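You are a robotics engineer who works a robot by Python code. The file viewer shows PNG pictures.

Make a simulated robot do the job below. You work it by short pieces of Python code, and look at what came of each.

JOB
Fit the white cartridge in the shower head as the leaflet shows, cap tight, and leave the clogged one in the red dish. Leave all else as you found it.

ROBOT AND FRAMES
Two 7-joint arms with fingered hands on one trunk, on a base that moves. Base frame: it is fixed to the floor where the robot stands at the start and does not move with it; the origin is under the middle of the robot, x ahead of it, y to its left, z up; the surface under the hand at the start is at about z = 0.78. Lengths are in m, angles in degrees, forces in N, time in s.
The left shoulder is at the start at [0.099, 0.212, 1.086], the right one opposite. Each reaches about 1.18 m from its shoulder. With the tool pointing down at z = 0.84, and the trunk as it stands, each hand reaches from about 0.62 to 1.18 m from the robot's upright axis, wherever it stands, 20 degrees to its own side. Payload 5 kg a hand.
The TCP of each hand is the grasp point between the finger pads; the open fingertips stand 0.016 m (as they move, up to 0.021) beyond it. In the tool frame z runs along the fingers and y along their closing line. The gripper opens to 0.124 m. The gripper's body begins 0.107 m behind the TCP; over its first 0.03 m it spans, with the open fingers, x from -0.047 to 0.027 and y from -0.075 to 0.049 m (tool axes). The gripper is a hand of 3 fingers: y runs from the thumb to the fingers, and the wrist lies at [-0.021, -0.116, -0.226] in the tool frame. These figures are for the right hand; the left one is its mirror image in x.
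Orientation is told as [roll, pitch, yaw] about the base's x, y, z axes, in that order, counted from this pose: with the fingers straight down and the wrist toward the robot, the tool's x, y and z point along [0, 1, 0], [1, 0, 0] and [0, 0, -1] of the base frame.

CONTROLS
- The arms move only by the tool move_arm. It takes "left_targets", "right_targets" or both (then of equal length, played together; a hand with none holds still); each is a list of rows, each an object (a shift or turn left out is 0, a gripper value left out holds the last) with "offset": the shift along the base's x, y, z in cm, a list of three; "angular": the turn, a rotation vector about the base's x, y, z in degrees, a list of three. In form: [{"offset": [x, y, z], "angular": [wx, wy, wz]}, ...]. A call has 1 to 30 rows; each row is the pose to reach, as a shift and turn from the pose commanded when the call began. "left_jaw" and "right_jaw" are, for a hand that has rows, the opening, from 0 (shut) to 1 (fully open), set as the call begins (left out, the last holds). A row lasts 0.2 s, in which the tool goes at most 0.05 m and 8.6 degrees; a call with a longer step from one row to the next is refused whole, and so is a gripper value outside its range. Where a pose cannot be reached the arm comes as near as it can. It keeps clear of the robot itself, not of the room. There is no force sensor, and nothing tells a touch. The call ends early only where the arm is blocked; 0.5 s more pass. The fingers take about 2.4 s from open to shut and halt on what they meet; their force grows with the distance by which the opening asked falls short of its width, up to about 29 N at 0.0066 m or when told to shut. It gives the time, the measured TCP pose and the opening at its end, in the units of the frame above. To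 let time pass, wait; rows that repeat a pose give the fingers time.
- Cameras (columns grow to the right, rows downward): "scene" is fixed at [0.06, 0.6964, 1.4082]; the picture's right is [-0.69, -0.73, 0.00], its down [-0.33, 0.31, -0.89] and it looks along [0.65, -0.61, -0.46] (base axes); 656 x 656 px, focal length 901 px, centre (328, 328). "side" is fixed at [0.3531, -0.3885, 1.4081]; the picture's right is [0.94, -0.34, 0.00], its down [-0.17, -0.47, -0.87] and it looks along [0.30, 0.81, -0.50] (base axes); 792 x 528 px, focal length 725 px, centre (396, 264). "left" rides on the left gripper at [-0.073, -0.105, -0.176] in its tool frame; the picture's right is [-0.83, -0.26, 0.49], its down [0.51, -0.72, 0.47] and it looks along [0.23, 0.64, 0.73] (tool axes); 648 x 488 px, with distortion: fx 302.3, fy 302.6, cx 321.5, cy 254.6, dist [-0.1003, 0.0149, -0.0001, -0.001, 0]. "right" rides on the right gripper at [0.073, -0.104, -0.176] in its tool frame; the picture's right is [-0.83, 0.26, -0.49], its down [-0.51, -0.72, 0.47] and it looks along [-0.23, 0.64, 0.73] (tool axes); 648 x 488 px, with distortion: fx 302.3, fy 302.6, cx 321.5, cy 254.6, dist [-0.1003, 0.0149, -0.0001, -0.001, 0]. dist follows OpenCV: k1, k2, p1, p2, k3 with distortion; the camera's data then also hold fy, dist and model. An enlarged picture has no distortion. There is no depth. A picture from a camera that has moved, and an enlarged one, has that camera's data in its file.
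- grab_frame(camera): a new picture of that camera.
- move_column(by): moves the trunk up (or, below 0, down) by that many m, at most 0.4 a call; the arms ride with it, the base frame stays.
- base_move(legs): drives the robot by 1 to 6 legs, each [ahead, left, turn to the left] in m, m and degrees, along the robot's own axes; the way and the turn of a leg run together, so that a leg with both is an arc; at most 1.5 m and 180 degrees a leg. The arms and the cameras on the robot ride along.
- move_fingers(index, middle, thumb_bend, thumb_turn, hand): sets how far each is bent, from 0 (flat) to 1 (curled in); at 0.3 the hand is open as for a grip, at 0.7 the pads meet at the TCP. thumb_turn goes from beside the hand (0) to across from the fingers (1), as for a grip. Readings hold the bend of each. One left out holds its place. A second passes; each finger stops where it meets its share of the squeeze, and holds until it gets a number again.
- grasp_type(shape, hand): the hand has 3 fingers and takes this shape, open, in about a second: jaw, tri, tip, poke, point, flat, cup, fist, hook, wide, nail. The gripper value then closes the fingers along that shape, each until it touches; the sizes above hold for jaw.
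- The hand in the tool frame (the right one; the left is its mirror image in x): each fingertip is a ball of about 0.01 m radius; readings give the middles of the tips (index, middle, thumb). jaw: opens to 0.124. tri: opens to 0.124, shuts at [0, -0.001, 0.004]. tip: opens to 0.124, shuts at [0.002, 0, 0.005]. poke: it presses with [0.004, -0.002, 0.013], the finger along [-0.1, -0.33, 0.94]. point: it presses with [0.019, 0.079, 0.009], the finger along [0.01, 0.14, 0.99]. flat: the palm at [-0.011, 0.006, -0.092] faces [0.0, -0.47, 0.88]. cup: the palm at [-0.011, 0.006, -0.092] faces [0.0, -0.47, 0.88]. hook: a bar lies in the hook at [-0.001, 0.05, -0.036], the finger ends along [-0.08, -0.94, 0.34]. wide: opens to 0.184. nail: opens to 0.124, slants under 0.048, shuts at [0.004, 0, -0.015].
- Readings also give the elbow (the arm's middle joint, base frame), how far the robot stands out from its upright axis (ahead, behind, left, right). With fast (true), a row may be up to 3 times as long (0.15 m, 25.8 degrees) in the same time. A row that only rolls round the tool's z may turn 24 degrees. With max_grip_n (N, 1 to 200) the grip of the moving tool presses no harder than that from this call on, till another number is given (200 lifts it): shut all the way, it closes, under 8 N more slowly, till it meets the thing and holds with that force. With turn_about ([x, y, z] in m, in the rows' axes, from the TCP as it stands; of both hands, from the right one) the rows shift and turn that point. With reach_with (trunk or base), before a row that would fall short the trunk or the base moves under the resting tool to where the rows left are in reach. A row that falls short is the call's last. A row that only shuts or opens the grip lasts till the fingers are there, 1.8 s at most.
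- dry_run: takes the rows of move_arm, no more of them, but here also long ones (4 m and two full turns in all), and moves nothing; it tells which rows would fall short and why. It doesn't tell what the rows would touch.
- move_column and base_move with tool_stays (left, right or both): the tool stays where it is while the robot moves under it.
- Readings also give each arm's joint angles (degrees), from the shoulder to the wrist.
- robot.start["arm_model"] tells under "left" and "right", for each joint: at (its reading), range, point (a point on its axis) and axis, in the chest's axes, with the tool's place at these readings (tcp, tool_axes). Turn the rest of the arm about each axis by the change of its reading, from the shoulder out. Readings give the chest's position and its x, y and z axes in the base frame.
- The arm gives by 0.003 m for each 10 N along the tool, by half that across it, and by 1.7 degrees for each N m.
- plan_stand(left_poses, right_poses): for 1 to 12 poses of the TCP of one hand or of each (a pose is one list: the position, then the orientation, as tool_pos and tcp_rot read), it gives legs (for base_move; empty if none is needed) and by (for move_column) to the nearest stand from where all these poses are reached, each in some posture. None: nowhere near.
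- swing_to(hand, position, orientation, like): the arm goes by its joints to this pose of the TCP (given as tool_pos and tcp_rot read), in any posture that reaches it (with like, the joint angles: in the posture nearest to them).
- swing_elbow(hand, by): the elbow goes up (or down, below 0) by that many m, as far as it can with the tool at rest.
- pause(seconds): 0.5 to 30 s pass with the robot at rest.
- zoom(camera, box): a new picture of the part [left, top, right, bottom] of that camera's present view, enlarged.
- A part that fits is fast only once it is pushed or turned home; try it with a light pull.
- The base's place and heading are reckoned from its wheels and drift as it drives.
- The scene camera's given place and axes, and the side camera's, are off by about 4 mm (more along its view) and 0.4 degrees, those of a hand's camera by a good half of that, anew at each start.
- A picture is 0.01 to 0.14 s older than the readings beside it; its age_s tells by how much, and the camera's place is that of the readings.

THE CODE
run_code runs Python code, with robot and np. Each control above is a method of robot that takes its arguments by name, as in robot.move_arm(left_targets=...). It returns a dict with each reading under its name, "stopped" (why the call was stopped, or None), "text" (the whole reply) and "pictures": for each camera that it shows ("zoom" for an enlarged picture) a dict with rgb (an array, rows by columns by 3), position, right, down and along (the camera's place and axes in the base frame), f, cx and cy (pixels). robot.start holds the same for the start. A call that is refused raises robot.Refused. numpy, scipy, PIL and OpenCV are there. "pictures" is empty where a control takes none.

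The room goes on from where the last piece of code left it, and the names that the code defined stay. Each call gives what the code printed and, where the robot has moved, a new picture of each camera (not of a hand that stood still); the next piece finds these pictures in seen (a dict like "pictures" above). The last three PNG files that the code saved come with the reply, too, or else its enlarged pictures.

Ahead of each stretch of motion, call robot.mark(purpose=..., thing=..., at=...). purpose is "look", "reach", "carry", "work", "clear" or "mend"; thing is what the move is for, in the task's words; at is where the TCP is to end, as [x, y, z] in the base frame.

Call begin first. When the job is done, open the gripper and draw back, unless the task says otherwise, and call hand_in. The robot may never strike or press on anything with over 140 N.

Request:
begin()

```text
The code runs in /workdir/runs/start0.
time: 0.0
left_tool_pos: [0.6689, 0.5367, 1.0954]
left_tcp_rot: [0.0, 0.0, 0.0]
left_finger_gap: 0.1236
left_shape: jaw
left_bend: [0.3, 0.3, 0.3, 0.97]
left_fingertips: [[-0.0084, 0.0715, 0.0038], [0.0159, 0.0705, 0.0048], [-0.0005, -0.0719, 0.0018]]
left_joint angles: [86.2, 62.2, -1.5, 105.0, 65.9, -108.3, 14.7]
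left_elbow: [0.2919, 0.634, 0.9695]
right_tool_pos: [0.693, -0.0066, 1.1351]
right_tcp_rot: [0.0, 0.1, 0.0]
right_finger_gap: 0.1235
right_shape: jaw
right_bend: [0.3, 0.3, 0.3, 0.97]
right_fingertips: [[0.0096, 0.0706, 0.0035], [-0.0159, 0.0712, 0.0061], [-0.0001, -0.0726, 0.0024]]
right_joint angles: [127.3, 26.0, -55.1, 110.9, 63.7, -115.2, 69.0]
right_elbow: [0.5417, -0.3949, 1.1151]
trunk travel left (down, up): [-0.275, 0.288]
robot x, y, heading: [0.0006, 0.0002, -0.1]
stands out: [0.789, 0.297, 0.722, 0.484]
chest position: [0.0828, 0.0001, 1.0982]
chest axes: [[0.8074, 0.0, -0.59], [0.0, 1.0, 0.0], [0.59, 0.0, 0.8074]]
at 0 s; pictures: scene, right, left, side
```

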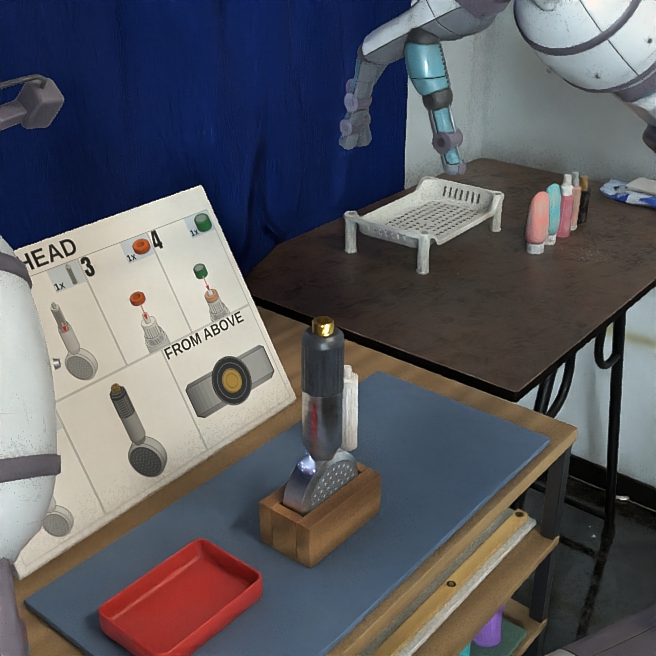

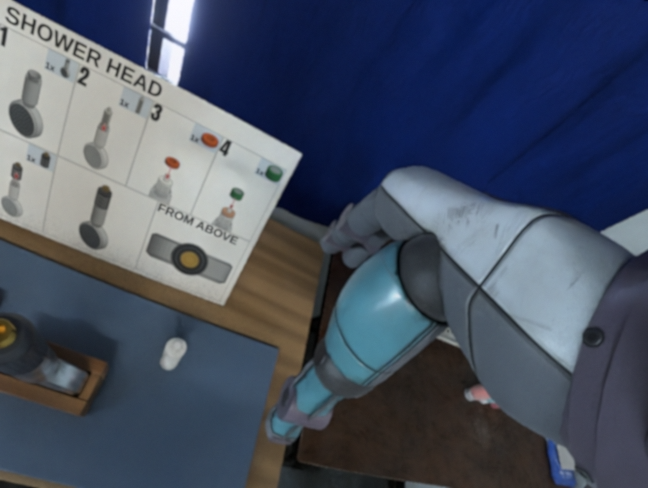

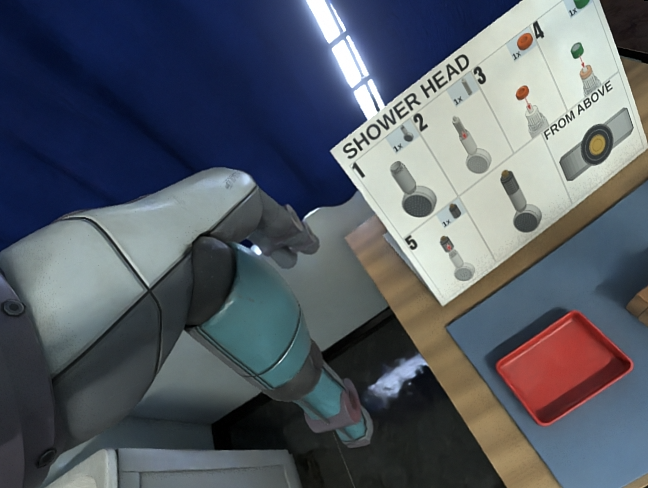

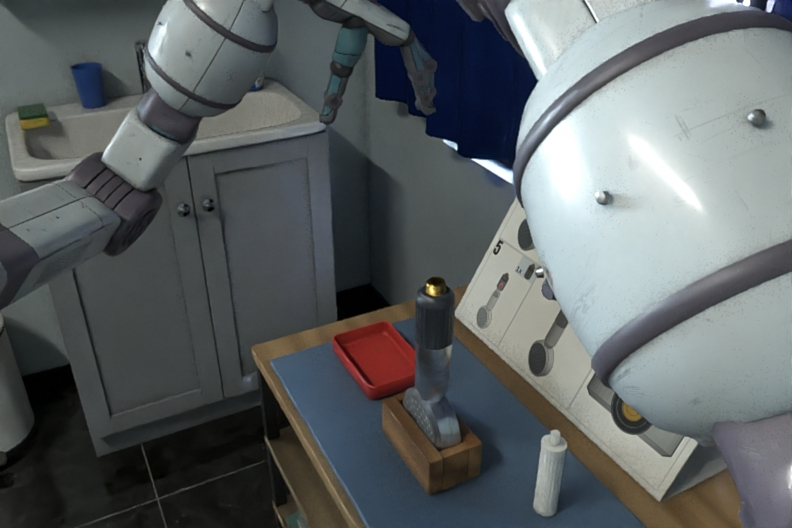

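```python
from PIL import Image
import json
print(robot.start.keys())
for k,v in robot.start['pictures'].items():
    print(k,{a:(b if a!='rgb' else b.shape) for a,b in v.items()})
def Z(cam,box,name):
    r=robot.zoom(camera=cam,box=box)
    p=r['pictures']['zoom']
    Image.fromarray(p['rgb']).save(name+'.png')
    return p
z1=Z('left',[325,0,648,310],'z1')
z2=Z('right',[0,0,310,310],'z2')
z3=Z('scene',[0,180,320,580],'z3')
print({a:(b if a!='rgb' else b.shape) for a,b in z1.items()})
```

```text
dict_keys(['stopped', 'text', 'time', 'left_tool_pos', 'left_tcp_rot', 'left_finger_gap', 'left_shape', 'left_bend', 'left_fingertips', 'left_joint angles', 'left_elbow', 'right_tool_pos', 'right_tcp_rot', 'right_finger_gap', 'right_shape', 'right_bend', 'right_fingertips', 'right_joint angles', 'right_elbow', 'trunk travel left (down, up)', 'robot x, y, heading', 'stands out', 'chest position', 'chest axes', 'pictures', 'arm_model'])
scene {'position': array([0.06  , 0.6964, 1.4082]), 'right': array([-0.6868, -0.7269,  0.    ]), 'down': array([-0.3307,  0.3124, -0.8905]), 'along': array([ 0.6473, -0.6116, -0.455 ]), 'f': 901.2, 'cx': 328.0, 'cy': 328.0, 'age_s': 0.12, 'rgb': (656, 656, 3)}
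right {'position': array([0.5896, 0.0671, 1.3095]), 'right': array([ 0.261 , -0.8308,  0.4918]), 'down': array([-0.7219, -0.5061, -0.4718]), 'along': array([ 0.6409, -0.2318, -0.7318]), 'f': 302.3, 'cx': 321.5, 'cy': 254.6, 'fy': 302.6, 'dist': array([-1.003e-01,  1.490e-02, -1.000e-04, -1.000e-03,  0.000e+00]), 'model': 'radial', 'age_s': 0.127, 'rgb': (488, 648, 3)}
left {'position': array([0.5638, 0.4643, 1.2713]), 'right': array([-0.2614, -0.8298, -0.4931]), 'down': array([-0.7215,  0.5072, -0.4713]), 'along': array([ 0.6412,  0.2326, -0.7313]), 'f': 302.3, 'cx': 321.5, 'cy': 254.6, 'fy': 302.6, 'dist': array([-1.003e-01,  1.490e-02, -1.000e-04, -1.000e-03,  0.000e+00]), 'model': 'radial', 'age_s': 0.101, 'rgb': (488, 648, 3)}
side {'position': array([ 0.3531, -0.3885,  1.4081]), 'right': array([ 0.9386, -0.3449,  0.    ]), 'down': array([-0.1729, -0.4705, -0.8653]), 'along': array([ 0.2984,  0.8122, -0.5013]), 'f': 725.3, 'cx': 396.0, 'cy': 264.0, 'age_s': 0.097, 'rgb': (528, 792, 3)}
{'position': array([0.5638, 0.4643, 1.2713]), 'right': array([-0.2614, -0.8298, -0.4931]), 'down': array([-0.7215,  0.5072, -0.4713]), 'along': array([ 0.6412,  0.2326, -0.7313]), 'f': 401.6, 'cx': 111.5, 'cy': 403.6, 'age_s': 0.101, 'rgb': (488, 648, 3)}
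at 0 s; pictures: z1.png, z2.png, z3.png
```

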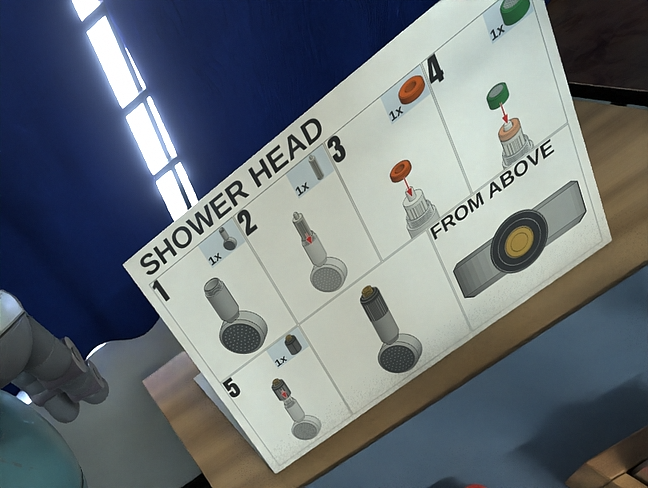

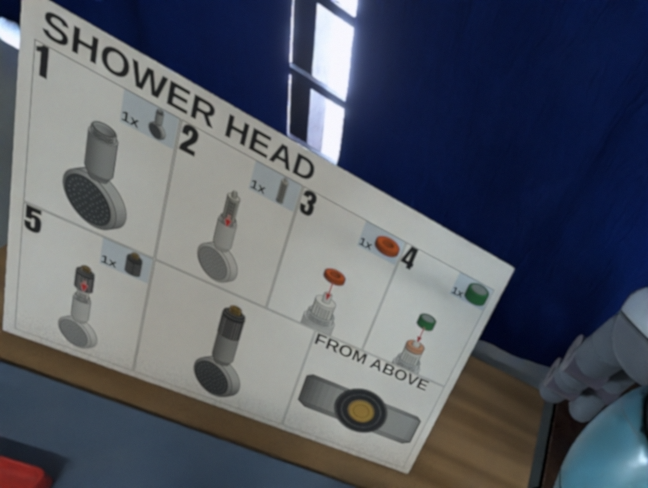

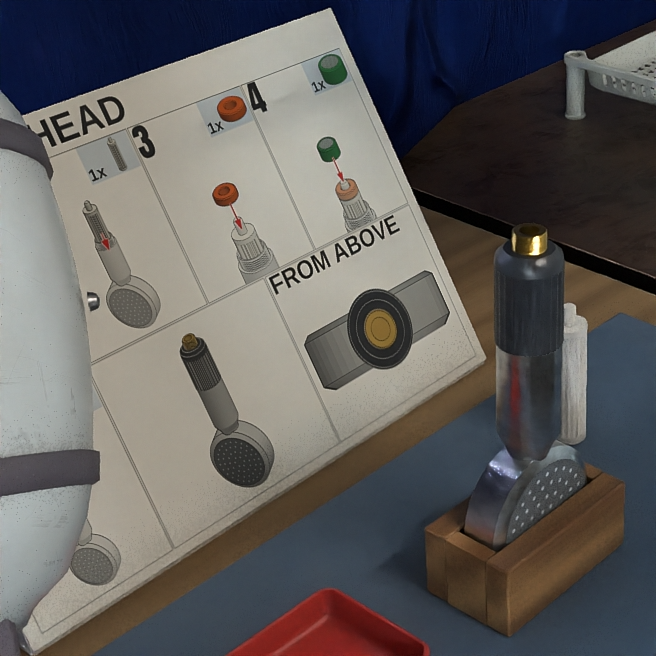

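```python
z1=Z('scene',[110,200,250,370],'z1')
z2=Z('scene',[25,250,135,390],'z2')
z3=Z('left',[480,0,648,150],'z3')
```

```text
at 0 s; pictures: z1.png, z2.png, z3.png
```

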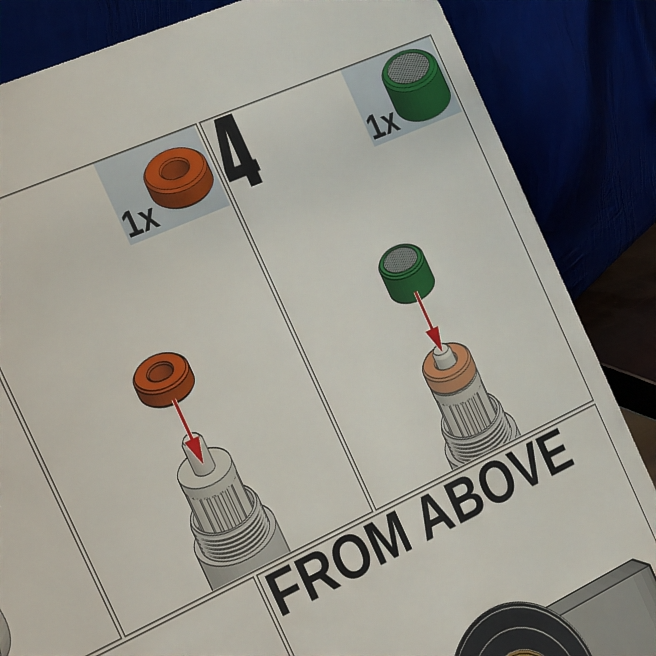

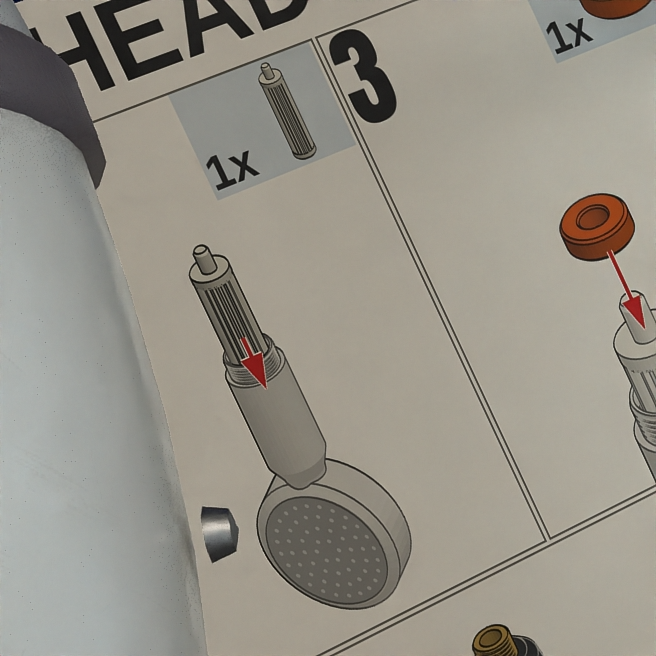

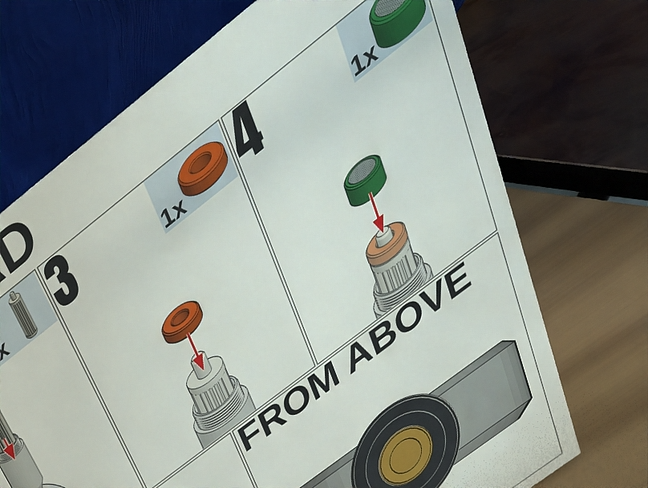

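```python
s1=Z('scene',[240,305,400,580],'z1')
s2=Z('side',[360,265,600,528],'z2')
s3=Z('right',[0,290,230,440],'z3')
```

```text
at 0 s; pictures: z1.png, z2.png, z3.png
```

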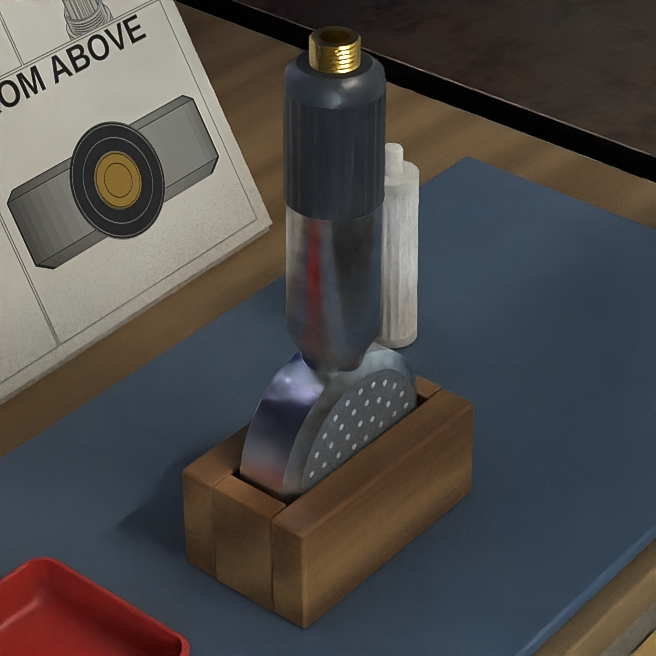

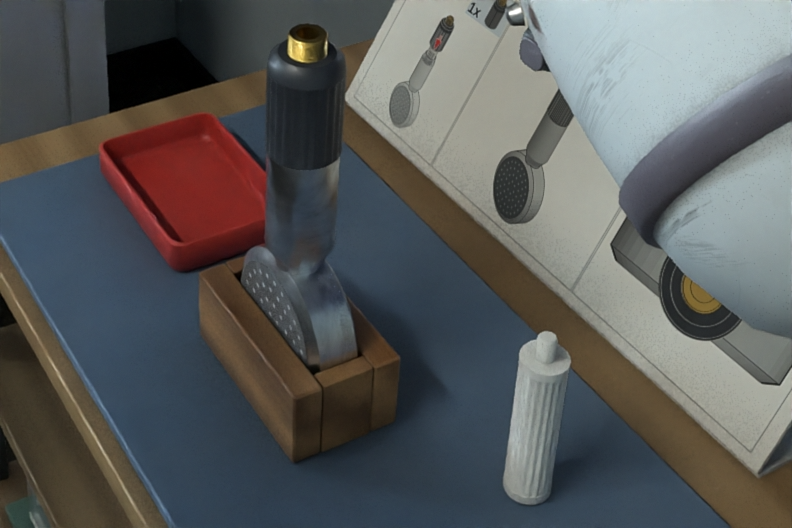

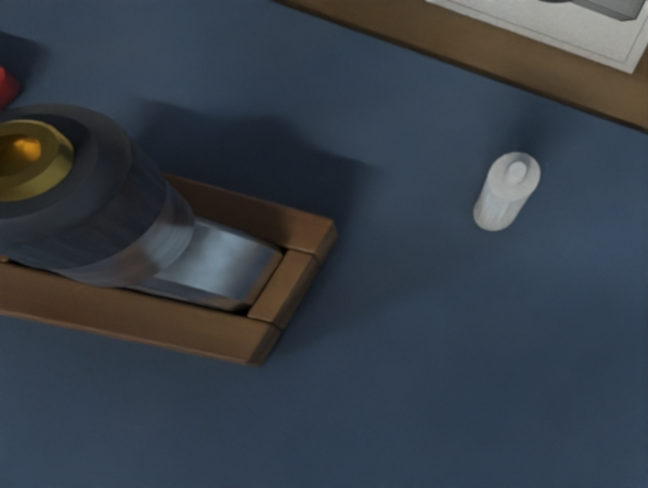

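```python
import cv2
from scipy.spatial.transform import Rotation as Rot
np.set_printoptions(precision=4,suppress=True)
def ray(p,u,v):
    if 'dist' in p and p['dist'] is not None:
        K=np.array([[p['f'],0,p['cx']],[0,p.get('fy',p['f']),p['cy']],[0,0,1]])
        xy=cv2.undistortPointsIter(np.array([[[u,v]]],float),K,np.array(p['dist']),None,None,(3,100,1e-9))[0,0]
    else:
        xy=((u-p['cx'])/p['f'],(v-p['cy'])/p['f'])
    d=xy[0]*np.array(p['right'])+xy[1]*np.array(p['down'])+np.array(p['along'])
    return np.array(p['position']),d/np.linalg.norm(d)
def proj(p,X):
    d=np.array(X,float)-p['position']
    x,y,z=d@p['right'],d@p['down'],d@p['along']
    x=x/z;y=y/z
    if 'dist' in p and p['dist'] is not None:
        k1,k2,p1,p2,k3=p['dist'];r2=x*x+y*y
        c=1+k1*r2+k2*r2*r2
        x,y=x*c+2*p1*x*y+p2*(r2+2*x*x),y*c+p1*(r2+2*y*y)+2*p2*x*y
        return np.array([p['f']*x+p['cx'],p['fy']*y+p['cy']]).T
    return np.array([p['f']*x+p['cx'],p['f']*y+p['cy']]).T
def tri(*obs):
    A=np.zeros((3,3));b=np.zeros(3);rs=[]
    for p,u,v in obs:
        o,d=ray(p,u,v);M=np.eye(3)-np.outer(d,d);A+=M;b+=M@o;rs.append((o,M))
    X=np.linalg.solve(A,b)
    return X,[round(float(np.linalg.norm(M@(X-o))),4) for o,M in rs]
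def onz(p,u,v,z):
    o,d=ray(p,u,v);return o+d*(z-o[2])/d[2]
a1=Z('scene',[270,305,380,415],'z1')
a2=Z('side',[370,270,502,358],'z2')
a3=Z('side',[470,420,632,528],'z3')
print(tri((s1,335,36),(s2,307,33)))
print(tri((s1,394,147),(s2,547,336),(s3,516,169)))
```

```text
(array([0.6075, 0.1827, 1.0297]), [0.0035, 0.0035])
(array([0.6929, 0.0705, 0.9007]), [0.0038, 0.0047, 0.0055])
at 0 s; pictures: z1.png, z2.png, z3.png
```

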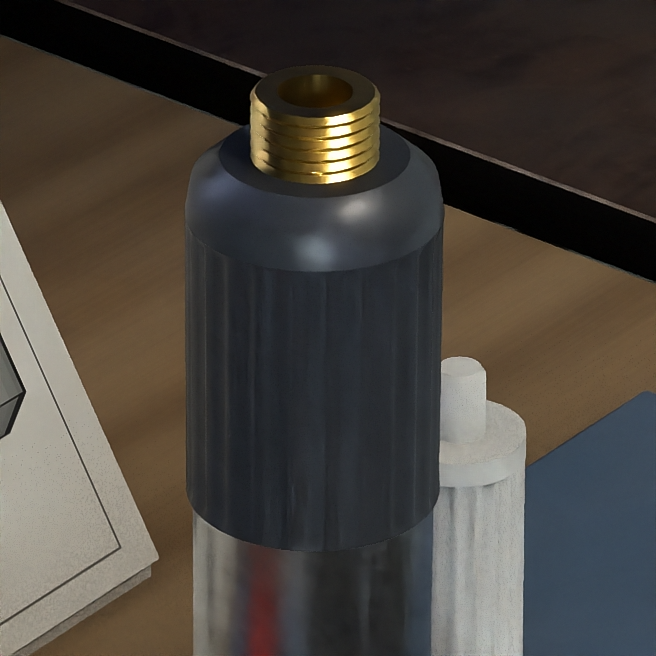

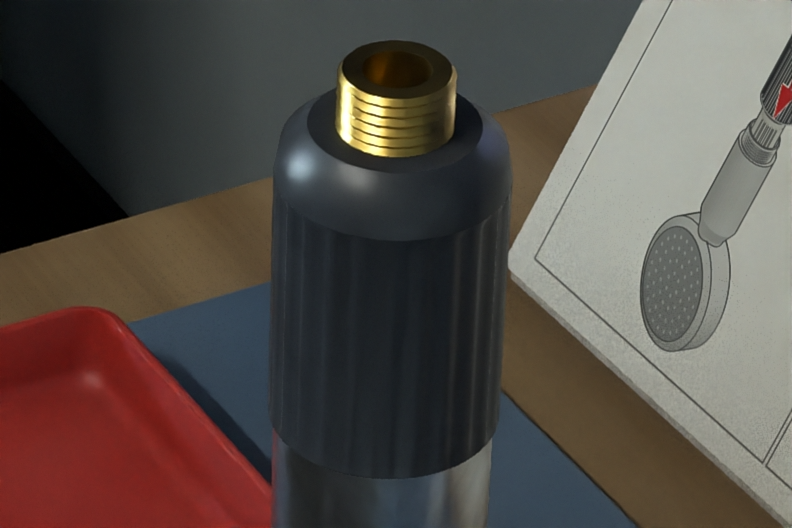

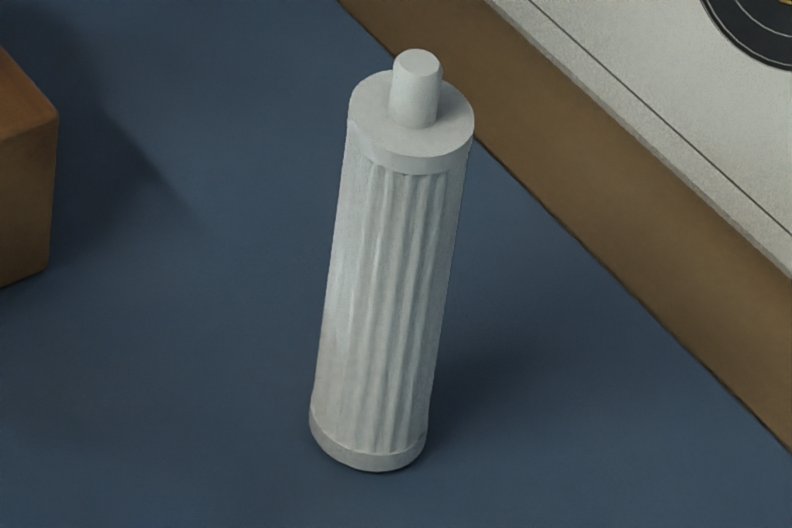

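```python
print(json.dumps(robot.start['arm_model'],default=lambda o:o.tolist()))
print(robot.start['text'])
print([m for m in dir(robot) if not m.startswith('_')])
```

```text
{"left": {"at": [86.21, 62.16, -1.53, 104.97, 65.95, -108.26, 14.67], "range": [[-66.0, 170.0], [-23.0, 147.0], [-147.0, 147.0], [2.0, 144.0], [-164.0, 164.0], [-115.0, 115.0], [-172.0, 172.0]], "point": [[0.02, 0.1279, 0.0], [0.02, 0.2117, 0.0], [0.0869, 0.3386, -0.0044], [0.2461, 0.6343, 0.021], [0.2583, 0.6309, 0.1662], [0.2482, 0.5587, 0.4575], [0.3008, 0.5587, 0.4416]], "axis": [[0.0, -1.0, 0.0], [0.0661, 0.0, 0.9978], [-0.4659, -0.8843, 0.0309], [0.8803, -0.4668, -0.0851], [0.0337, 0.2405, -0.9701], [-0.0734, -0.9674, -0.2424], [-0.9571, 0.0001, 0.2898]], "slides": [false, false, false, false, false, false, false], "tcp": [0.4747, 0.5373, 0.3438], "tool_axes": [[0.0, 1.0, -0.0001], [0.8074, 0.0, 0.59], [0.59, -0.0001, -0.8074]]}, "right": {"at": [127.3, 26.01, -55.06, 110.91, 63.7, -115.17, 68.96], "range": [[-66.0, 170.0], [-23.0, 147.0], [-147.0, 147.0], [2.0, 144.0], [-164.0, 164.0], [-115.0, 115.0], [-172.0, 172.0]], "point": [[0.02, -0.128, 0.0], [0.02, -0.2117, 0.0], [0.1226, -0.2747, 0.0782], [0.3598, -0.3951, 0.2847], [0.3389, -0.281, 0.3731], [0.2452, -0.0273, 0.5036], [0.2978, -0.0273, 0.4877]], "axis": [[0.0, -1.0, 0.0], [0.606, 0.0, -0.7955], [0.7149, -0.4385, 0.5446], [-0.6965, -0.5147, 0.4999], [-0.3122, 0.8447, 0.4347], [0.2705, -0.3596, 0.893], [0.957, -0.0004, -0.2901]], "slides": [false, false, false, false, false, false, false], "tcp": [0.4717, -0.006, 0.3898], "tool_axes": [[0.0006, 1.0, 0.0005], [0.8076, -0.0008, 0.5897], [0.5897, 0.0, -0.8076]]}}
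time: 0.0
left_tool_pos: [0.6689, 0.5367, 1.0954]
left_tcp_rot: [0.0, 0.0, 0.0]
left_finger_gap: 0.1236
left_shape: jaw
left_bend: [0.3, 0.3, 0.3, 0.97]
left_fingertips: [[-0.0084, 0.0715, 0.0038], [0.0159, 0.0705, 0.0048], [-0.0005, -0.0719, 0.0018]]
left_joint angles: [86.2, 62.2, -1.5, 105.0, 65.9, -108.3, 14.7]
left_elbow: [0.2919, 0.634, 0.9695]
right_tool_pos: [0.693, -0.0066, 1.1351]
right_tcp_rot: [0.0, 0.1, 0.0]
right_finger_gap: 0.1235
right_shape: jaw
right_bend: [0.3, 0.3, 0.3, 0.97]
right_fingertips: [[0.0096, 0.0706, 0.0035], [-0.0159, 0.0712, 0.0061], [-0.0001, -0.0726, 0.0024]]
right_joint angles: [127.3, 26.0, -55.1, 110.9, 63.7, -115.2, 69.0]
right_elbow: [0.5417, -0.3949, 1.1151]
trunk travel left (down, up): [-0.275, 0.288]
robot x, y, heading: [0.0006, 0.0002, -0.1]
stands out: [0.789, 0.297, 0.722, 0.484]
chest position: [0.0828, 0.0001, 1.0982]
chest axes: [[0.8074, 0.0, -0.59], [0.0, 1.0, 0.0], [0.59, 0.0, 0.8074]]
['Refused', 'start']
at 0 s; pictures: none, as the robot has not moved
```

```python
from scipy.optimize import least_squares
AM=robot.start['arm_model']
R0=np.array([[0,1,0],[1,0,0],[0,0,-1.]]).T
def rpy2R(rpy): return Rot.from_euler('xyz',rpy,degrees=True).as_matrix()@R0
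def R2rpy(R): return Rot.from_matrix(R@R0.T).as_euler('xyz',degrees=True)
def rod(a,t):
    K=np.array([[0,-a[2],a[1]],[a[2],0,-a[0]],[-a[1],a[0],0]])
    return np.eye(3)+np.sin(t)*K+(1-np.cos(t))*K@K
MOD={}
for h in ('left','right'):
    m=AM[h];ax=np.array(m['axis']);ax/=np.linalg.norm(ax,axis=1)[:,None]
    U,_,Vt=np.linalg.svd(np.array(m['tool_axes']).T)
    MOD[h]=dict(at=np.array(m['at']),rng=np.array(m['range']),pt=np.array(m['point']),ax=ax,tcp=np.array(m['tcp']),Rt=U@Vt)
CH0=(np.array(robot.start['chest position']),np.array(robot.start['chest axes']).T)
def fk(h,q,ch=None,pts=False):
    ch=ch or CH0;m=MOD[h];R=ch[1].copy();t=ch[0].copy();P=[];A=[]
    for i in range(7):
        P.append(R@m['pt'][i]+t);A.append(R@m['ax'][i])
        Ri=rod(m['ax'][i],np.radians(q[i]-m['at'][i]))
        t=t+R@(m['pt'][i]-Ri@m['pt'][i]);R=R@Ri
    if pts: return R@m['tcp']+t,R@m['Rt'],np.array(P),np.array(A)
    return R@m['tcp']+t,R@m['Rt']
def ik(h,p,R,q0,ch=None,margin=2,it=100):
    m=MOD[h];lo=m['rng'][:,0]+margin;hi=m['rng'][:,1]-margin
    q=np.clip(np.array(q0,float),lo,hi)
    for k in range(it):
        x,Rx,P,A=fk(h,q,ch,True)
        e=np.r_[p-x,0.2*Rot.from_matrix(R@Rx.T).as_rotvec()]
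        if np.linalg.norm(e)<1e-4:break
        J=np.r_[np.cross(A,x-P).T,0.2*A.T]
        free=np.ones(7,bool)
        for _ in range(3):
            Jf=J*free
            dq=np.degrees(Jf.T@np.linalg.solve(Jf@Jf.T+1e-4*np.eye(6),e))
            bad=((q<=lo+1e-6)&(dq<0))|((q>=hi-1e-6)&(dq>0))
            if not bad.any():break
            free&=~bad
        s=max(1,np.abs(dq).max()/10)
        q=np.clip(q+dq/s,lo,hi)
    return q,np.linalg.norm(e)
for h in ('left','right'):
    x,R,P,A=fk(h,robot.start[h+'_joint angles'],pts=True);print(h,x,R2rpy(R));print(P)
C=np.array([0.6075,0.1827,0.99])
rng=np.random.default_rng(0)
for dz,dx in ((0,0),(0.15,0),(0.28,0),(0,-0.15),(0.28,-0.15)):
  ch=(CH0[0]+[dx,0,dz],CH0[1])
  for h in ('left','right'):
    ok=[]
    for yaw in range(-180,180,20):
        best=9
        for tr in range(4):
            q0=MOD[h]['at']+rng.normal(0,40,7)*(tr>0)
            q,e=ik(h,C,rpy2R([0,0,yaw]),q0,ch,it=60)
            if e<1e-3: ok.append(yaw);break
    print(dz,dx,h,ok)
```

```text
left [0.6685 0.5378 1.096 ] [ 0.0469 -0.0039  0.0939]
[[0.0989 0.128  1.0864]
 [0.0989 0.2118 1.0864]
 [0.1503 0.3387 1.0434]
 [0.2936 0.6346 0.9701]
 [0.3891 0.6311 1.0802]
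 [0.5527 0.5589 1.3214]
 [0.5858 0.5589 1.2775]]
right [ 0.6936 -0.0059  1.1343] [-0.0304  0.054  -0.0929]
[[ 0.0989 -0.1279  1.0864]
 [ 0.0989 -0.2116  1.0864]
 [ 0.2279 -0.2746  1.089 ]
 [ 0.5413 -0.3949  1.1158]
 [ 0.5766 -0.2808  1.1994]
 [ 0.578  -0.027   1.3599]
 [ 0.6111 -0.027   1.316 ]]
0 0 left [-180, -160, -140, -120, -100, -80, -60, -40, -20, 0, 20, 40, 60, 80, 100, 140, 160]
0 0 right [-180, -160, -120, -80, -60, -40, -20, 0, 20, 40, 60, 80, 100, 120, 140, 160]
0.15 0 left [-180, -160, -140, -120, -100, -80, -60, -40, -20, 0, 20, 40, 60, 80]
0.15 0 right [-180, -160, -120, -100, -80, -60, -40, -20, 0, 20, 40, 60, 80, 100, 120, 140, 160]
0.28 0 left [-180, -160, -140, -120, -100, -80, -60, -40, -20, 0, 20, 40, 60, 80, 140, 160]
0.28 0 right [-180, -60, -40, -20, 0, 20, 40, 60, 80, 100, 120, 140, 160]
0 -0.15 left [-180, -160, -140, -120, -100, -80, -60, -40, -20, 0, 20, 40, 60, 80, 100, 120, 160]
0 -0.15 right [-180, -120, -100, -80, -60, -40, -20, 0, 20, 40, 60, 80, 100, 120, 140, 160]
0.28 -0.15 left [-180, -160, -140, -120, -100, -80, -60, -40, -20, 0, 20, 40, 60, 80, 100, 140]
0.28 -0.15 right [-180, -160, -100, -80, -60, -40, -20, 0, 20, 40, 60, 80, 100, 120, 140, 160]
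at 0 s; pictures: none, as the robot has not moved
```

```python
from PIL import ImageDraw
SZ={'scene':(656,656),'side':(792,528),'left':(648,488),'right':(648,488)}
def zoomat(cam,u,v,k=6):
    W,H=SZ[cam];w,h=W/k,H/k
    l=min(max(u-w/2,0),W-w);t=min(max(v-h/2,0),H-h)
    r=robot.zoom(camera=cam,box=[int(round(l)),int(round(t)),int(round(l+w)),int(round(t+h))])
    p=r['pictures']['zoom'];p['cam']=cam
    return p
TILES=[]
def montage(items,name,half=80,cols=5,k=6,gain=1.0):
    # items: (label,cam,u,v) in the full picture
    global TILES
    TILES=[];T=200
    rows=(len(items)+cols-1)//cols
    im=Image.new('RGB',(cols*T,rows*T));d=ImageDraw.Draw(im)
    for i,(lab,cam,u,v) in enumerate(items):
        p=zoomat(cam,u,v,k)
        full=FULL[cam];o,dd=ray(full,u,v);c=proj(p,o+dd)
        x0,y0=int(round(c[0]-half)),int(round(c[1]-half))
        t=Image.fromarray(np.clip(p['rgb']*gain,0,255).astype(np.uint8)).crop((x0,y0,x0+2*half,y0+2*half)).resize((T,T),Image.BICUBIC)
        X,Y=(i%cols)*T,(i//cols)*T
        im.paste(t,(X,Y));d.rectangle([X,Y,X+T,Y+T],outline=(255,255,0));d.text((X+3,Y+3),f'{i} {lab} {cam}',fill=(255,255,0))
        TILES.append((lab,cam,p,x0,y0,X,Y,2*half/T))
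    im.save(name+'.png')
def tile_obs(i,U,V):
    lab,cam,p,x0,y0,X,Y,s=TILES[i]
    return (lab,cam,{k:v for k,v in p.items() if k!='rgb'},x0+(U-X)*s,y0+(V-Y)*s)
FULL=dict(robot.start['pictures'])
items=[('matFR','scene',380,372),('matFR','right',278,348),('matFL','scene',24,602),('matFL','left',446,325),('matNL','side',272,360),
('lfTR','scene',203,185),('lfTR','right',302,153),('lfBR','scene',296,400),('lfBR','right',224,304),('lfBR','side',660,500),
('lfBL','left',443,305),('lfBL','side',455,313),('lfBL','scene',18,578),('lfBR','left',644,148),('matNR','scene',550,438),
('blkNR','scene',381,476),('blkNR','side',431,461),('blkNR','right',81,414),('blkNL','scene',310,531),('blkNL','side',383,401),
('blkFR','side',482,441),('blkFR','right',108,362),('nip','scene',347,366),('nip','side',555,433),('nip','right',179,345)]
montage(items,'m1',gain=1.4)
```

```text
at 0 s; pictures: m1.png
```

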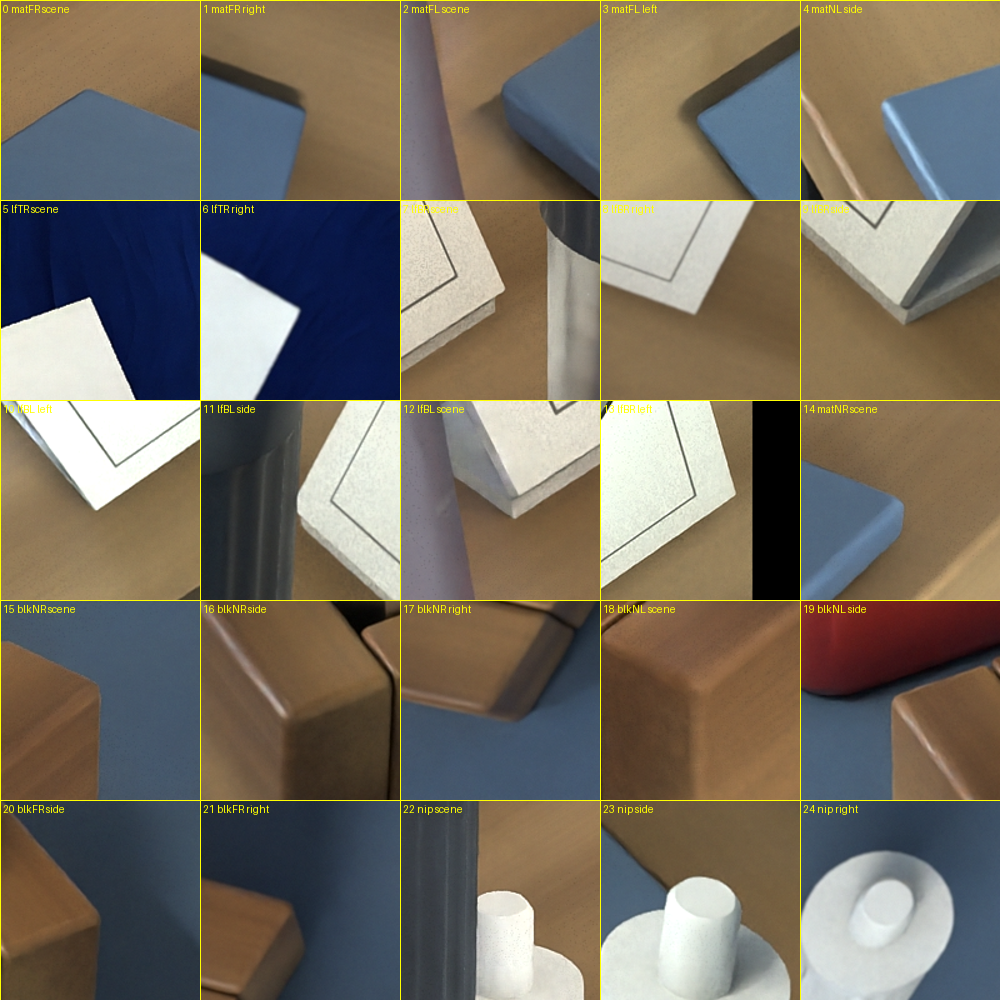

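```python
def strip(p): return {k:v for k,v in p.items() if k!='rgb'}
OBS=[]
def add(i,U,V,lab=None,w=1):
    o=tile_obs(i,U,V);OBS.append(((lab or o[0]),)+o[1:]+(w,))
add(0,88,89,w=.6);add(1,305,110,w=.6);add(2,503,85,w=.6);add(3,698,118,w=.6);add(5,90,297);add(6,301,310)
add(7,457,276,'frBR');add(8,671,281,'frBR');add(9,876,227,'frBR');add(13,696,495,'frBR')
add(10,116,466,'frBL');add(11,331,501,'frBL');add(12,556,413,'frBL')
add(15,100,686,w=.5);add(16,286,718,w=.5);add(17,490,716,w=.5);add(18,697,690,w=.5);add(19,894,698,w=.5);add(20,99,917,w=.5);add(21,291,903,w=.5)
add(22,504,904);add(23,703,897);add(24,888,902)
OBS.append(('brass','scene',strip(a1),315,91,1));OBS.append(('brass','side',strip(a2),397,69,1))
CAMS=['scene','side','left','right']
CAL={c:np.zeros(6) for c in CAMS}
def cor(p,cam,cal=None):
    d=(cal or CAL)[cam];Rc=np.array([p['right'],p['down'],p['along']]).T
    U,_,Vt=np.linalg.svd(Rc);Rc=U@Vt
    R=Rc@Rot.from_rotvec(d[3:]).as_matrix();q=dict(p)
    q['position']=np.array(p['position'])+Rc@d[:3];q['right'],q['down'],q['along']=R.T
    return q
PTS={}
def ba(obs=None,verbose=True,extra=None):
    global CAL,PTS
    obs=obs or OBS
    names=sorted({o[0] for o in obs if isinstance(o[0],str)})
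    X0=[tri(*[(cor(o[2],o[1]),o[3],o[4]) for o in obs if isinstance(o[0],str) and o[0]==n])[0] for n in names]
    def res(x,rep=False):
        cal={c:x[6*i:6*i+6] for i,c in enumerate(CAMS)};P=dict(zip(names,x[24:].reshape(-1,3)));r=[]
        for n,cam,p,u,v,w in obs:
            X=P[n] if isinstance(n,str) else np.array(n)
            q=cor(p,cam,cal);e=proj(q,X)-[u,v];dist=(X-q['position'])@q['along']
            e=e/p['f']*dist
            if rep and np.linalg.norm(e)>rep: print('  ',n,cam,np.round(e*1000,1))
            r+=list(e/0.0005*w)
        for c in CAMS:
            s=1 if c in('scene','side') else .55
            r+=list(cal[c][:3]/(np.array([.003,.003,.006])*s))+list(cal[c][3:]/np.radians(.3*s))
        if extra: r+=list(extra(P))
        return np.array(r)
    s=least_squares(res,np.r_[np.concatenate([CAL[c] for c in CAMS]),np.ravel(X0)],x_scale=0.001,loss='soft_l1',f_scale=2.5)
    CAL={c:s.x[6*i:6*i+6] for i,c in enumerate(CAMS)};PTS=dict(zip(names,s.x[24:].reshape(-1,3)))
    if verbose:
        res(s.x,0.0007)
        for c in CAMS: print(c,np.round(CAL[c][:3]*1000,1),np.round(np.degrees(CAL[c][3:]),2))
        for n in names: print(n,PTS[n])
ba()
A1=cor(a1,'scene');A2=cor(a2,'side');A3=cor(a3,'side')
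def zon(p,u,v,xy,r=0):
    # height where the ray passes the vertical line at xy (r: that much nearer to the camera)
    o,d=ray(p,u,v);h=d[:2];t=((np.array(xy[:2])-o[:2])@h/np.linalg.norm(h)-r)/np.linalg.norm(h);return o[2]+t*d[2]
def width(p,du,X): return du/p['f']*((np.array(X)-p['position'])@p['along'])
B=PTS['brass'];N=PTS['nip']
print('cap dia',width(A1,441-186,B-[0,0,.03]),width(A2,508-271,B-[0,0,.04]),'brass',width(A1,130,B),'handle',width(A1,432-193,B-[0,0,.08]))
print('cap bottom',zon(A1,313,551,B,.02),zon(A2,385,478,B,.02),'knurl top',zon(A1,313,271,B,.02),'brass foot',zon(A1,315,183,B,.01))
print('cart dia',width(A3,474-349,N-[0,0,.013]),'nip',width(A3,50,N),'shoulder',zon(A3,411,113,N),'bottom',zon(A3,366,471,N,.013))
```

```text
scene [-1.2  2.1  2.6] [-0.27 -0.2   0.21]
side [ 0.8 -2.3  2.3] [0.14 0.04 0.11]
left [-0.1  0.3  1.5] [-0.04 -0.05 -0.01]
right [ 1.   0.8 -2.2] [-0.03  0.04 -0.04]
blkFR [0.6504 0.1418 0.8356]
blkNL [0.5698 0.2458 0.837 ]
blkNR [0.5834 0.1324 0.8371]
brass [0.61   0.1889 1.0271]
frBL [0.7648 0.4481 0.7896]
frBR [0.8231 0.0505 0.7899]
lfTR [0.9704 0.0623 1.0437]
matFL [0.7263 0.4692 0.7864]
matFR [ 0.7943 -0.0844  0.7871]
nip [0.6948 0.0733 0.897 ]
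cap dia 0.040372973004725844 0.04107321483228029 brass 0.020249158529052378 handle 0.03886054637797053
cap bottom 0.9556784169710573 0.9564011991592265 knurl top 1.006300342435373 brass foot 1.0163663050018632
cart dia 0.02598261445492621 nip 0.010301560864671409 shoulder 0.8826435249718079 bottom 0.7900440953938369
at 0 s; pictures: none, as the robot has not moved
```

```python
SC=cor(FULL['scene'],'scene');SD=cor(FULL['side'],'side');LF=cor(FULL['left'],'left')
print('dish',tri((SC,203,539),(LF,574,311))[0],tri((SC,99,609),(LF,497,362))[0],tri((SC,262,575),(LF,633,365))[0],onz(LF,545,426,0.808))
print('mat',onz(SD,272,360,0.787),onz(SC,550,437,0.787))
print('neck',zon(cor(s1,'scene'),333,372,B,.012),'cyl bottom',zon(cor(s1,'scene'),335,343,B,.019))
ST=dict(robot.start)
def pose(h): return np.array(ST[h+'_tool_pos']),rpy2R(ST[h+'_tcp_rot'])
def row(p0,R0_,p,R): return {'offset':[float(x) for x in (np.array(p)-p0)*100],'angular':[float(x) for x in np.degrees(Rot.from_matrix(R@R0_.T).as_rotvec())]}
def Rdown(yaw): return rpy2R([0,0,yaw])
def Rside(h,a,pitch=0):
    a=np.radians(a)
    if h=='right': z=np.array([np.cos(a),np.sin(a),0]);x=np.array([0,0,1.])
    else: z=np.array([np.cos(a),-np.sin(a),0]);x=np.array([0,0,-1.])
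    return np.array([x,np.cross(z,x),z]).T
H=np.array([0.610,0.189])
for h,angs in (('right',(20,35,50)),('left',(30,50,70))):
    p0,Rr=pose(h)
    for a in angs:
        R=Rside(h,a);p=np.r_[H,0.925]
        r=robot.dry_run(**{h+'_targets':[row(p0,Rr,p-0.09*R[:,2],R),row(p0,Rr,p,R)]})
        print(h,a,r['text'])
print({k:v for k,v in r.items() if k!='text'})
for h,ys in (('left',[-30,-60,-90,-120,-150,-175]),('left',[-30,0,20,40,60,80]),('right',[30,60,90,120,150,175]),('right',[30,0,-20,-40,-60,-80])):
    p0,Rr=pose(h)
    r=robot.dry_run(**{h+'_targets':[row(p0,Rr,np.r_[H,0.987],Rdown(y)) for y in ys]})
    print(h,ys,r['text'])
```

```text
dish [0.6575 0.3123 0.8092] [0.6459 0.4332 0.8082] [0.5747 0.3029 0.8125] [0.5577 0.4241 0.808 ]
mat [0.4726 0.4357 0.787 ] [ 0.54   -0.1185  0.787 ]
neck 0.8767219905000005 cyl bottom 0.8962127189963213
right 20 right hand would fall short: row 1, 2 (row 1: joint 4, 6, 7 at its end (1 is at the shoulder); short by 0.122 m and 43.0 degrees; another posture of the arm reaches the last pose; with reach_with the robot looks for a place from which the rows are in reach)
right fingertips at the last pose, as now bent (base frame): [[0.639, 0.124, 0.933], [0.64, 0.124, 0.908], [0.588, 0.258, 0.924]]
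right 35 right hand would fall short: row 1 (row 1: joint 4 at its end (1 is at the shoulder); short by 0.133 m and 46.0 degrees; another posture of the arm reaches the last pose; with reach_with the robot looks for a place from which the rows are in reach)
right fingertips at the last pose, as now bent (base frame): [[0.655, 0.134, 0.933], [0.656, 0.133, 0.908], [0.571, 0.25, 0.924]]
right 50 right hand would fall short: row 1, 2 (row 1: joint 4 at its end (1 is at the shoulder); short by 0.118 m and 40.0 degrees; another posture of the arm reaches the last pose; with reach_with the robot looks for a place from which the rows are in reach)
right fingertips at the last pose, as now bent (base frame): [[0.668, 0.147, 0.933], [0.669, 0.147, 0.908], [0.557, 0.237, 0.924]]
left 30 left hand would fall short: row 1, 2 (row 1: joint 4 at its end (1 is at the shoulder); short by 0.162 m and 45.0 degrees; the last pose is in reach with the trunk moved by 0.1 m; with reach_with the robot looks for a place from which the rows are in reach)
left fingertips at the last pose, as now bent (base frame): [[0.649, 0.249, 0.934], [0.65, 0.249, 0.909], [0.576, 0.126, 0.925]]
left 50 left hand would fall short: row 1, 2 (row 1: joint 4 at its end (1 is at the shoulder); short by 0.074 m and 20.0 degrees; the last pose is in reach with the trunk moved by 0.05 m; with reach_with the robot looks for a place from which the rows are in reach)
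left fingertips at the last pose, as now bent (base frame): [[0.667, 0.232, 0.934], [0.668, 0.231, 0.909], [0.556, 0.142, 0.925]]
left 70 every row is in reach
left fingertips at the last pose, as now bent (base frame): [[0.678, 0.21, 0.934], [0.678, 0.209, 0.909], [0.543, 0.163, 0.925]]
{'stopped': None, 'every row is in reach': '', 'left fingertips at the last pose, as now bent (base frame)': [[0.678, 0.21, 0.934], [0.678, 0.209, 0.909], [0.543, 0.163, 0.925]], 'pictures': {}}
left [-30, -60, -90, -120, -150, -175] every row is in reach
left fingertips at the last pose, as now bent (base frame): [[0.539, 0.192, 0.983], [0.541, 0.168, 0.982], [0.682, 0.196, 0.985]]
left [-30, 0, 20, 40, 60, 80] every row is in reach
left fingertips at the last pose, as now bent (base frame): [[0.631, 0.258, 0.983], [0.607, 0.262, 0.982], [0.598, 0.119, 0.985]]
right [30, 60, 90, 120, 150, 175] every row is in reach
right fingertips at the last pose, as now bent (base frame): [[0.539, 0.187, 0.982], [0.54, 0.212, 0.981], [0.682, 0.183, 0.984]]
right [30, 0, -20, -40, -60, -80] every row is in reach
right fingertips at the last pose, as now bent (base frame): [[0.632, 0.121, 0.982], [0.607, 0.116, 0.981], [0.598, 0.26, 0.984]]
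at 0 s; pictures: scene, side
```

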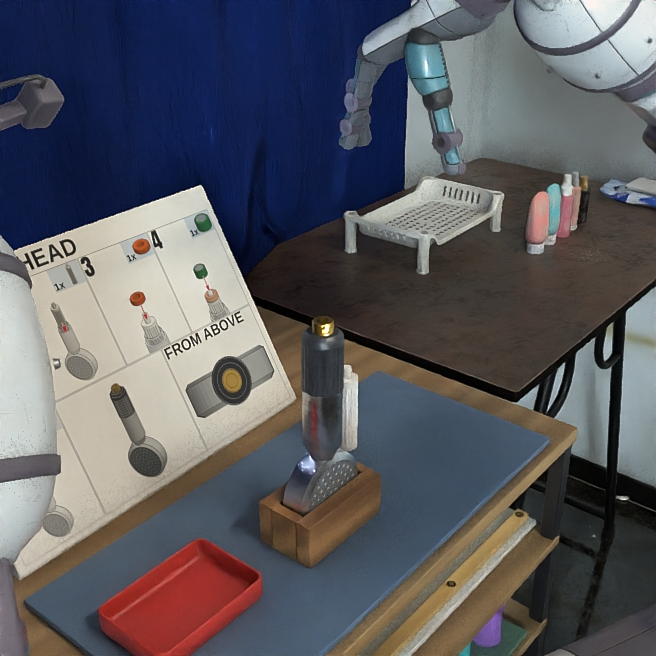

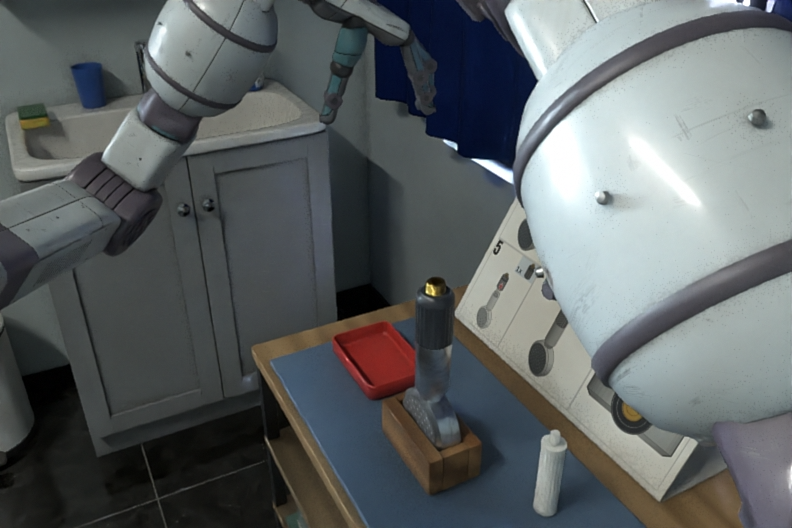

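```python
def family(h,p,R,ch=None,n=14):
    out=[]
    m=MOD[h]
    for t in range(n):
        q0=rng.uniform(m['rng'][:,0],m['rng'][:,1]) if t else m['at']
        q,e=ik(h,p,R,q0,ch,it=80)
        if e<1e-3: out.append(q)
    return out
for dz in (0,0.12):
  ch=(CH0[0]+[0,0,dz],CH0[1])
  for h,angs in (('right',(20,40,60,80)),('left',(50,70,90))):
    for a in angs:
      for back in (0,0.08):
        R=Rside(h,a);p=np.r_[H,0.925]-back*R[:,2]
        f=family(h,p,R,ch,8)
        f.sort(key=lambda q:np.abs(q-MOD[h]['at']).sum())
        if f:
            x,_,P,_=fk(h,f[0],ch,True);print(dz,h,a,back,len(f),np.round(f[0]),'elb',np.round(P[3],2),'wr',np.round(P[5],2))
        else: print(dz,h,a,back,'none')
```

```text
0 right 20 0 4 [  74.    0.  -78.  118.  -60. -112.  148.] elb [ 0.4  -0.18  0.71] wr [0.36 0.22 0.9 ]
0 right 20 0.08 2 [  65.    0.  -80.  126.  -71. -113.  141.] elb [ 0.34 -0.18  0.67] wr [0.28 0.19 0.9 ]
0 right 40 0 4 [  81.   12.  -82.  128.  -43. -100.  157.] elb [ 0.44 -0.28  0.75] wr [0.36 0.13 0.9 ]
0 right 40 0.08 4 [  84.   17.  -90.  138.  -46. -109.  158.] elb [ 0.44 -0.32  0.77] wr [0.3  0.08 0.9 ]
0 right 60 0 5 [ 65.  18. -63. 133. -32. -66. 144.] elb [ 0.34 -0.33  0.69] wr [0.4  0.05 0.9 ]
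0 right 60 0.08 7 [ 56.  25. -57. 142. -32. -63. 140.] elb [ 0.27 -0.38  0.67] wr [ 0.36 -0.02  0.9 ]
0 right 80 0 6 [ 38.  -7. -26. 131.  22. -49.  70.] elb [ 0.14 -0.14  0.61] wr [ 0.46 -0.01  0.9 ]
0 right 80 0.08 6 [ 48.  23. -35. 137.  14. -40. 106.] elb [ 0.22 -0.38  0.65] wr [ 0.44 -0.09  0.9 ]
0 left 50 0 none
0 left 50 0.08 none
0 left 70 0 5 [ 48. -21.  39. 138.  60. -91.  39.] elb [0.22 0.06 0.65] wr [0.42 0.36 0.9 ]
0 left 70 0.08 5 [ 38.  -1.  38. 136.  75. -78.  48.] elb [0.14 0.22 0.61] wr [0.4  0.44 0.9 ]
0 left 90 0 5 [  61.  -19.   47.  126.   69. -113.   38.] elb [0.31 0.08 0.68] wr [0.49 0.41 0.9 ]
0 left 90 0.08 5 [ 45.   9.  34. 121.  90. -86.  43.] elb [0.2  0.31 0.63] wr [0.49 0.49 0.9 ]
0.12 right 20 0 5 [  73.    5.  -87.  110.  -58. -113.  165.] elb [ 0.39 -0.21  0.82] wr [0.36 0.22 0.9 ]
0.12 right 20 0.08 2 [  64.    7.  -87.  118.  -69. -113.  158.] elb [ 0.32 -0.23  0.78] wr [0.28 0.19 0.9 ]
0.12 right 40 0 4 [ 69.  15. -82. 119. -54. -89. 164.] elb [ 0.36 -0.3   0.81] wr [0.36 0.13 0.9 ]
0.12 right 40 0.08 5 [ 67.  21. -87. 128. -58. -94. 164.] elb [ 0.33 -0.35  0.81] wr [0.3  0.08 0.9 ]
0.12 right 60 0 5 [ 19. -16. -28. 124.  -2. -25.  70.] elb [-0.01 -0.07  0.76] wr [0.4  0.05 0.9 ]
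0.12 right 60 0.08 4 [ 43.  26. -55. 132. -46. -47. 149.] elb [ 0.17 -0.4   0.77] wr [ 0.36 -0.02  0.9 ]
0.12 right 80 0 7 [ 33.   3. -30. 122.  27. -31.  67.] elb [ 0.11 -0.22  0.73] wr [ 0.46 -0.01  0.9 ]
0.12 right 80 0.08 6 [ 27.   2. -18. 127.  44. -37.  52.] elb [ 0.06 -0.22  0.73] wr [ 0.44 -0.09  0.9 ]
0.12 left 50 0 7 [ 20. -15.  20. 135.  55. -46.  36.] elb [0.   0.1  0.75] wr [0.38 0.29 0.9 ]
0.12 left 50 0.08 8 [ 21. -19.  35. 137.  67. -58.  29.] elb [0.01 0.07 0.76] wr [0.32 0.35 0.9 ]
0.12 left 70 0 6 [ 28.  -7.  26. 128.  73. -65.  31.] elb [0.07 0.17 0.73] wr [0.42 0.36 0.9 ]
0.12 left 70 0.08 7 [ 31.  -6.  38. 126.  80. -74.  29.] elb [0.08 0.18 0.73] wr [0.4  0.44 0.9 ]
0.12 left 90 0 5 [ 35.   2.  26. 118.  86. -79.  28.] elb [0.13 0.24 0.73] wr [0.49 0.41 0.9 ]
0.12 left 90 0.08 6 [ 38.   6.  33. 112.  92. -85.  27.] elb [0.15 0.28 0.73] wr [0.49 0.49 0.9 ]
at 0 s; pictures: none, as the robot has not moved
```

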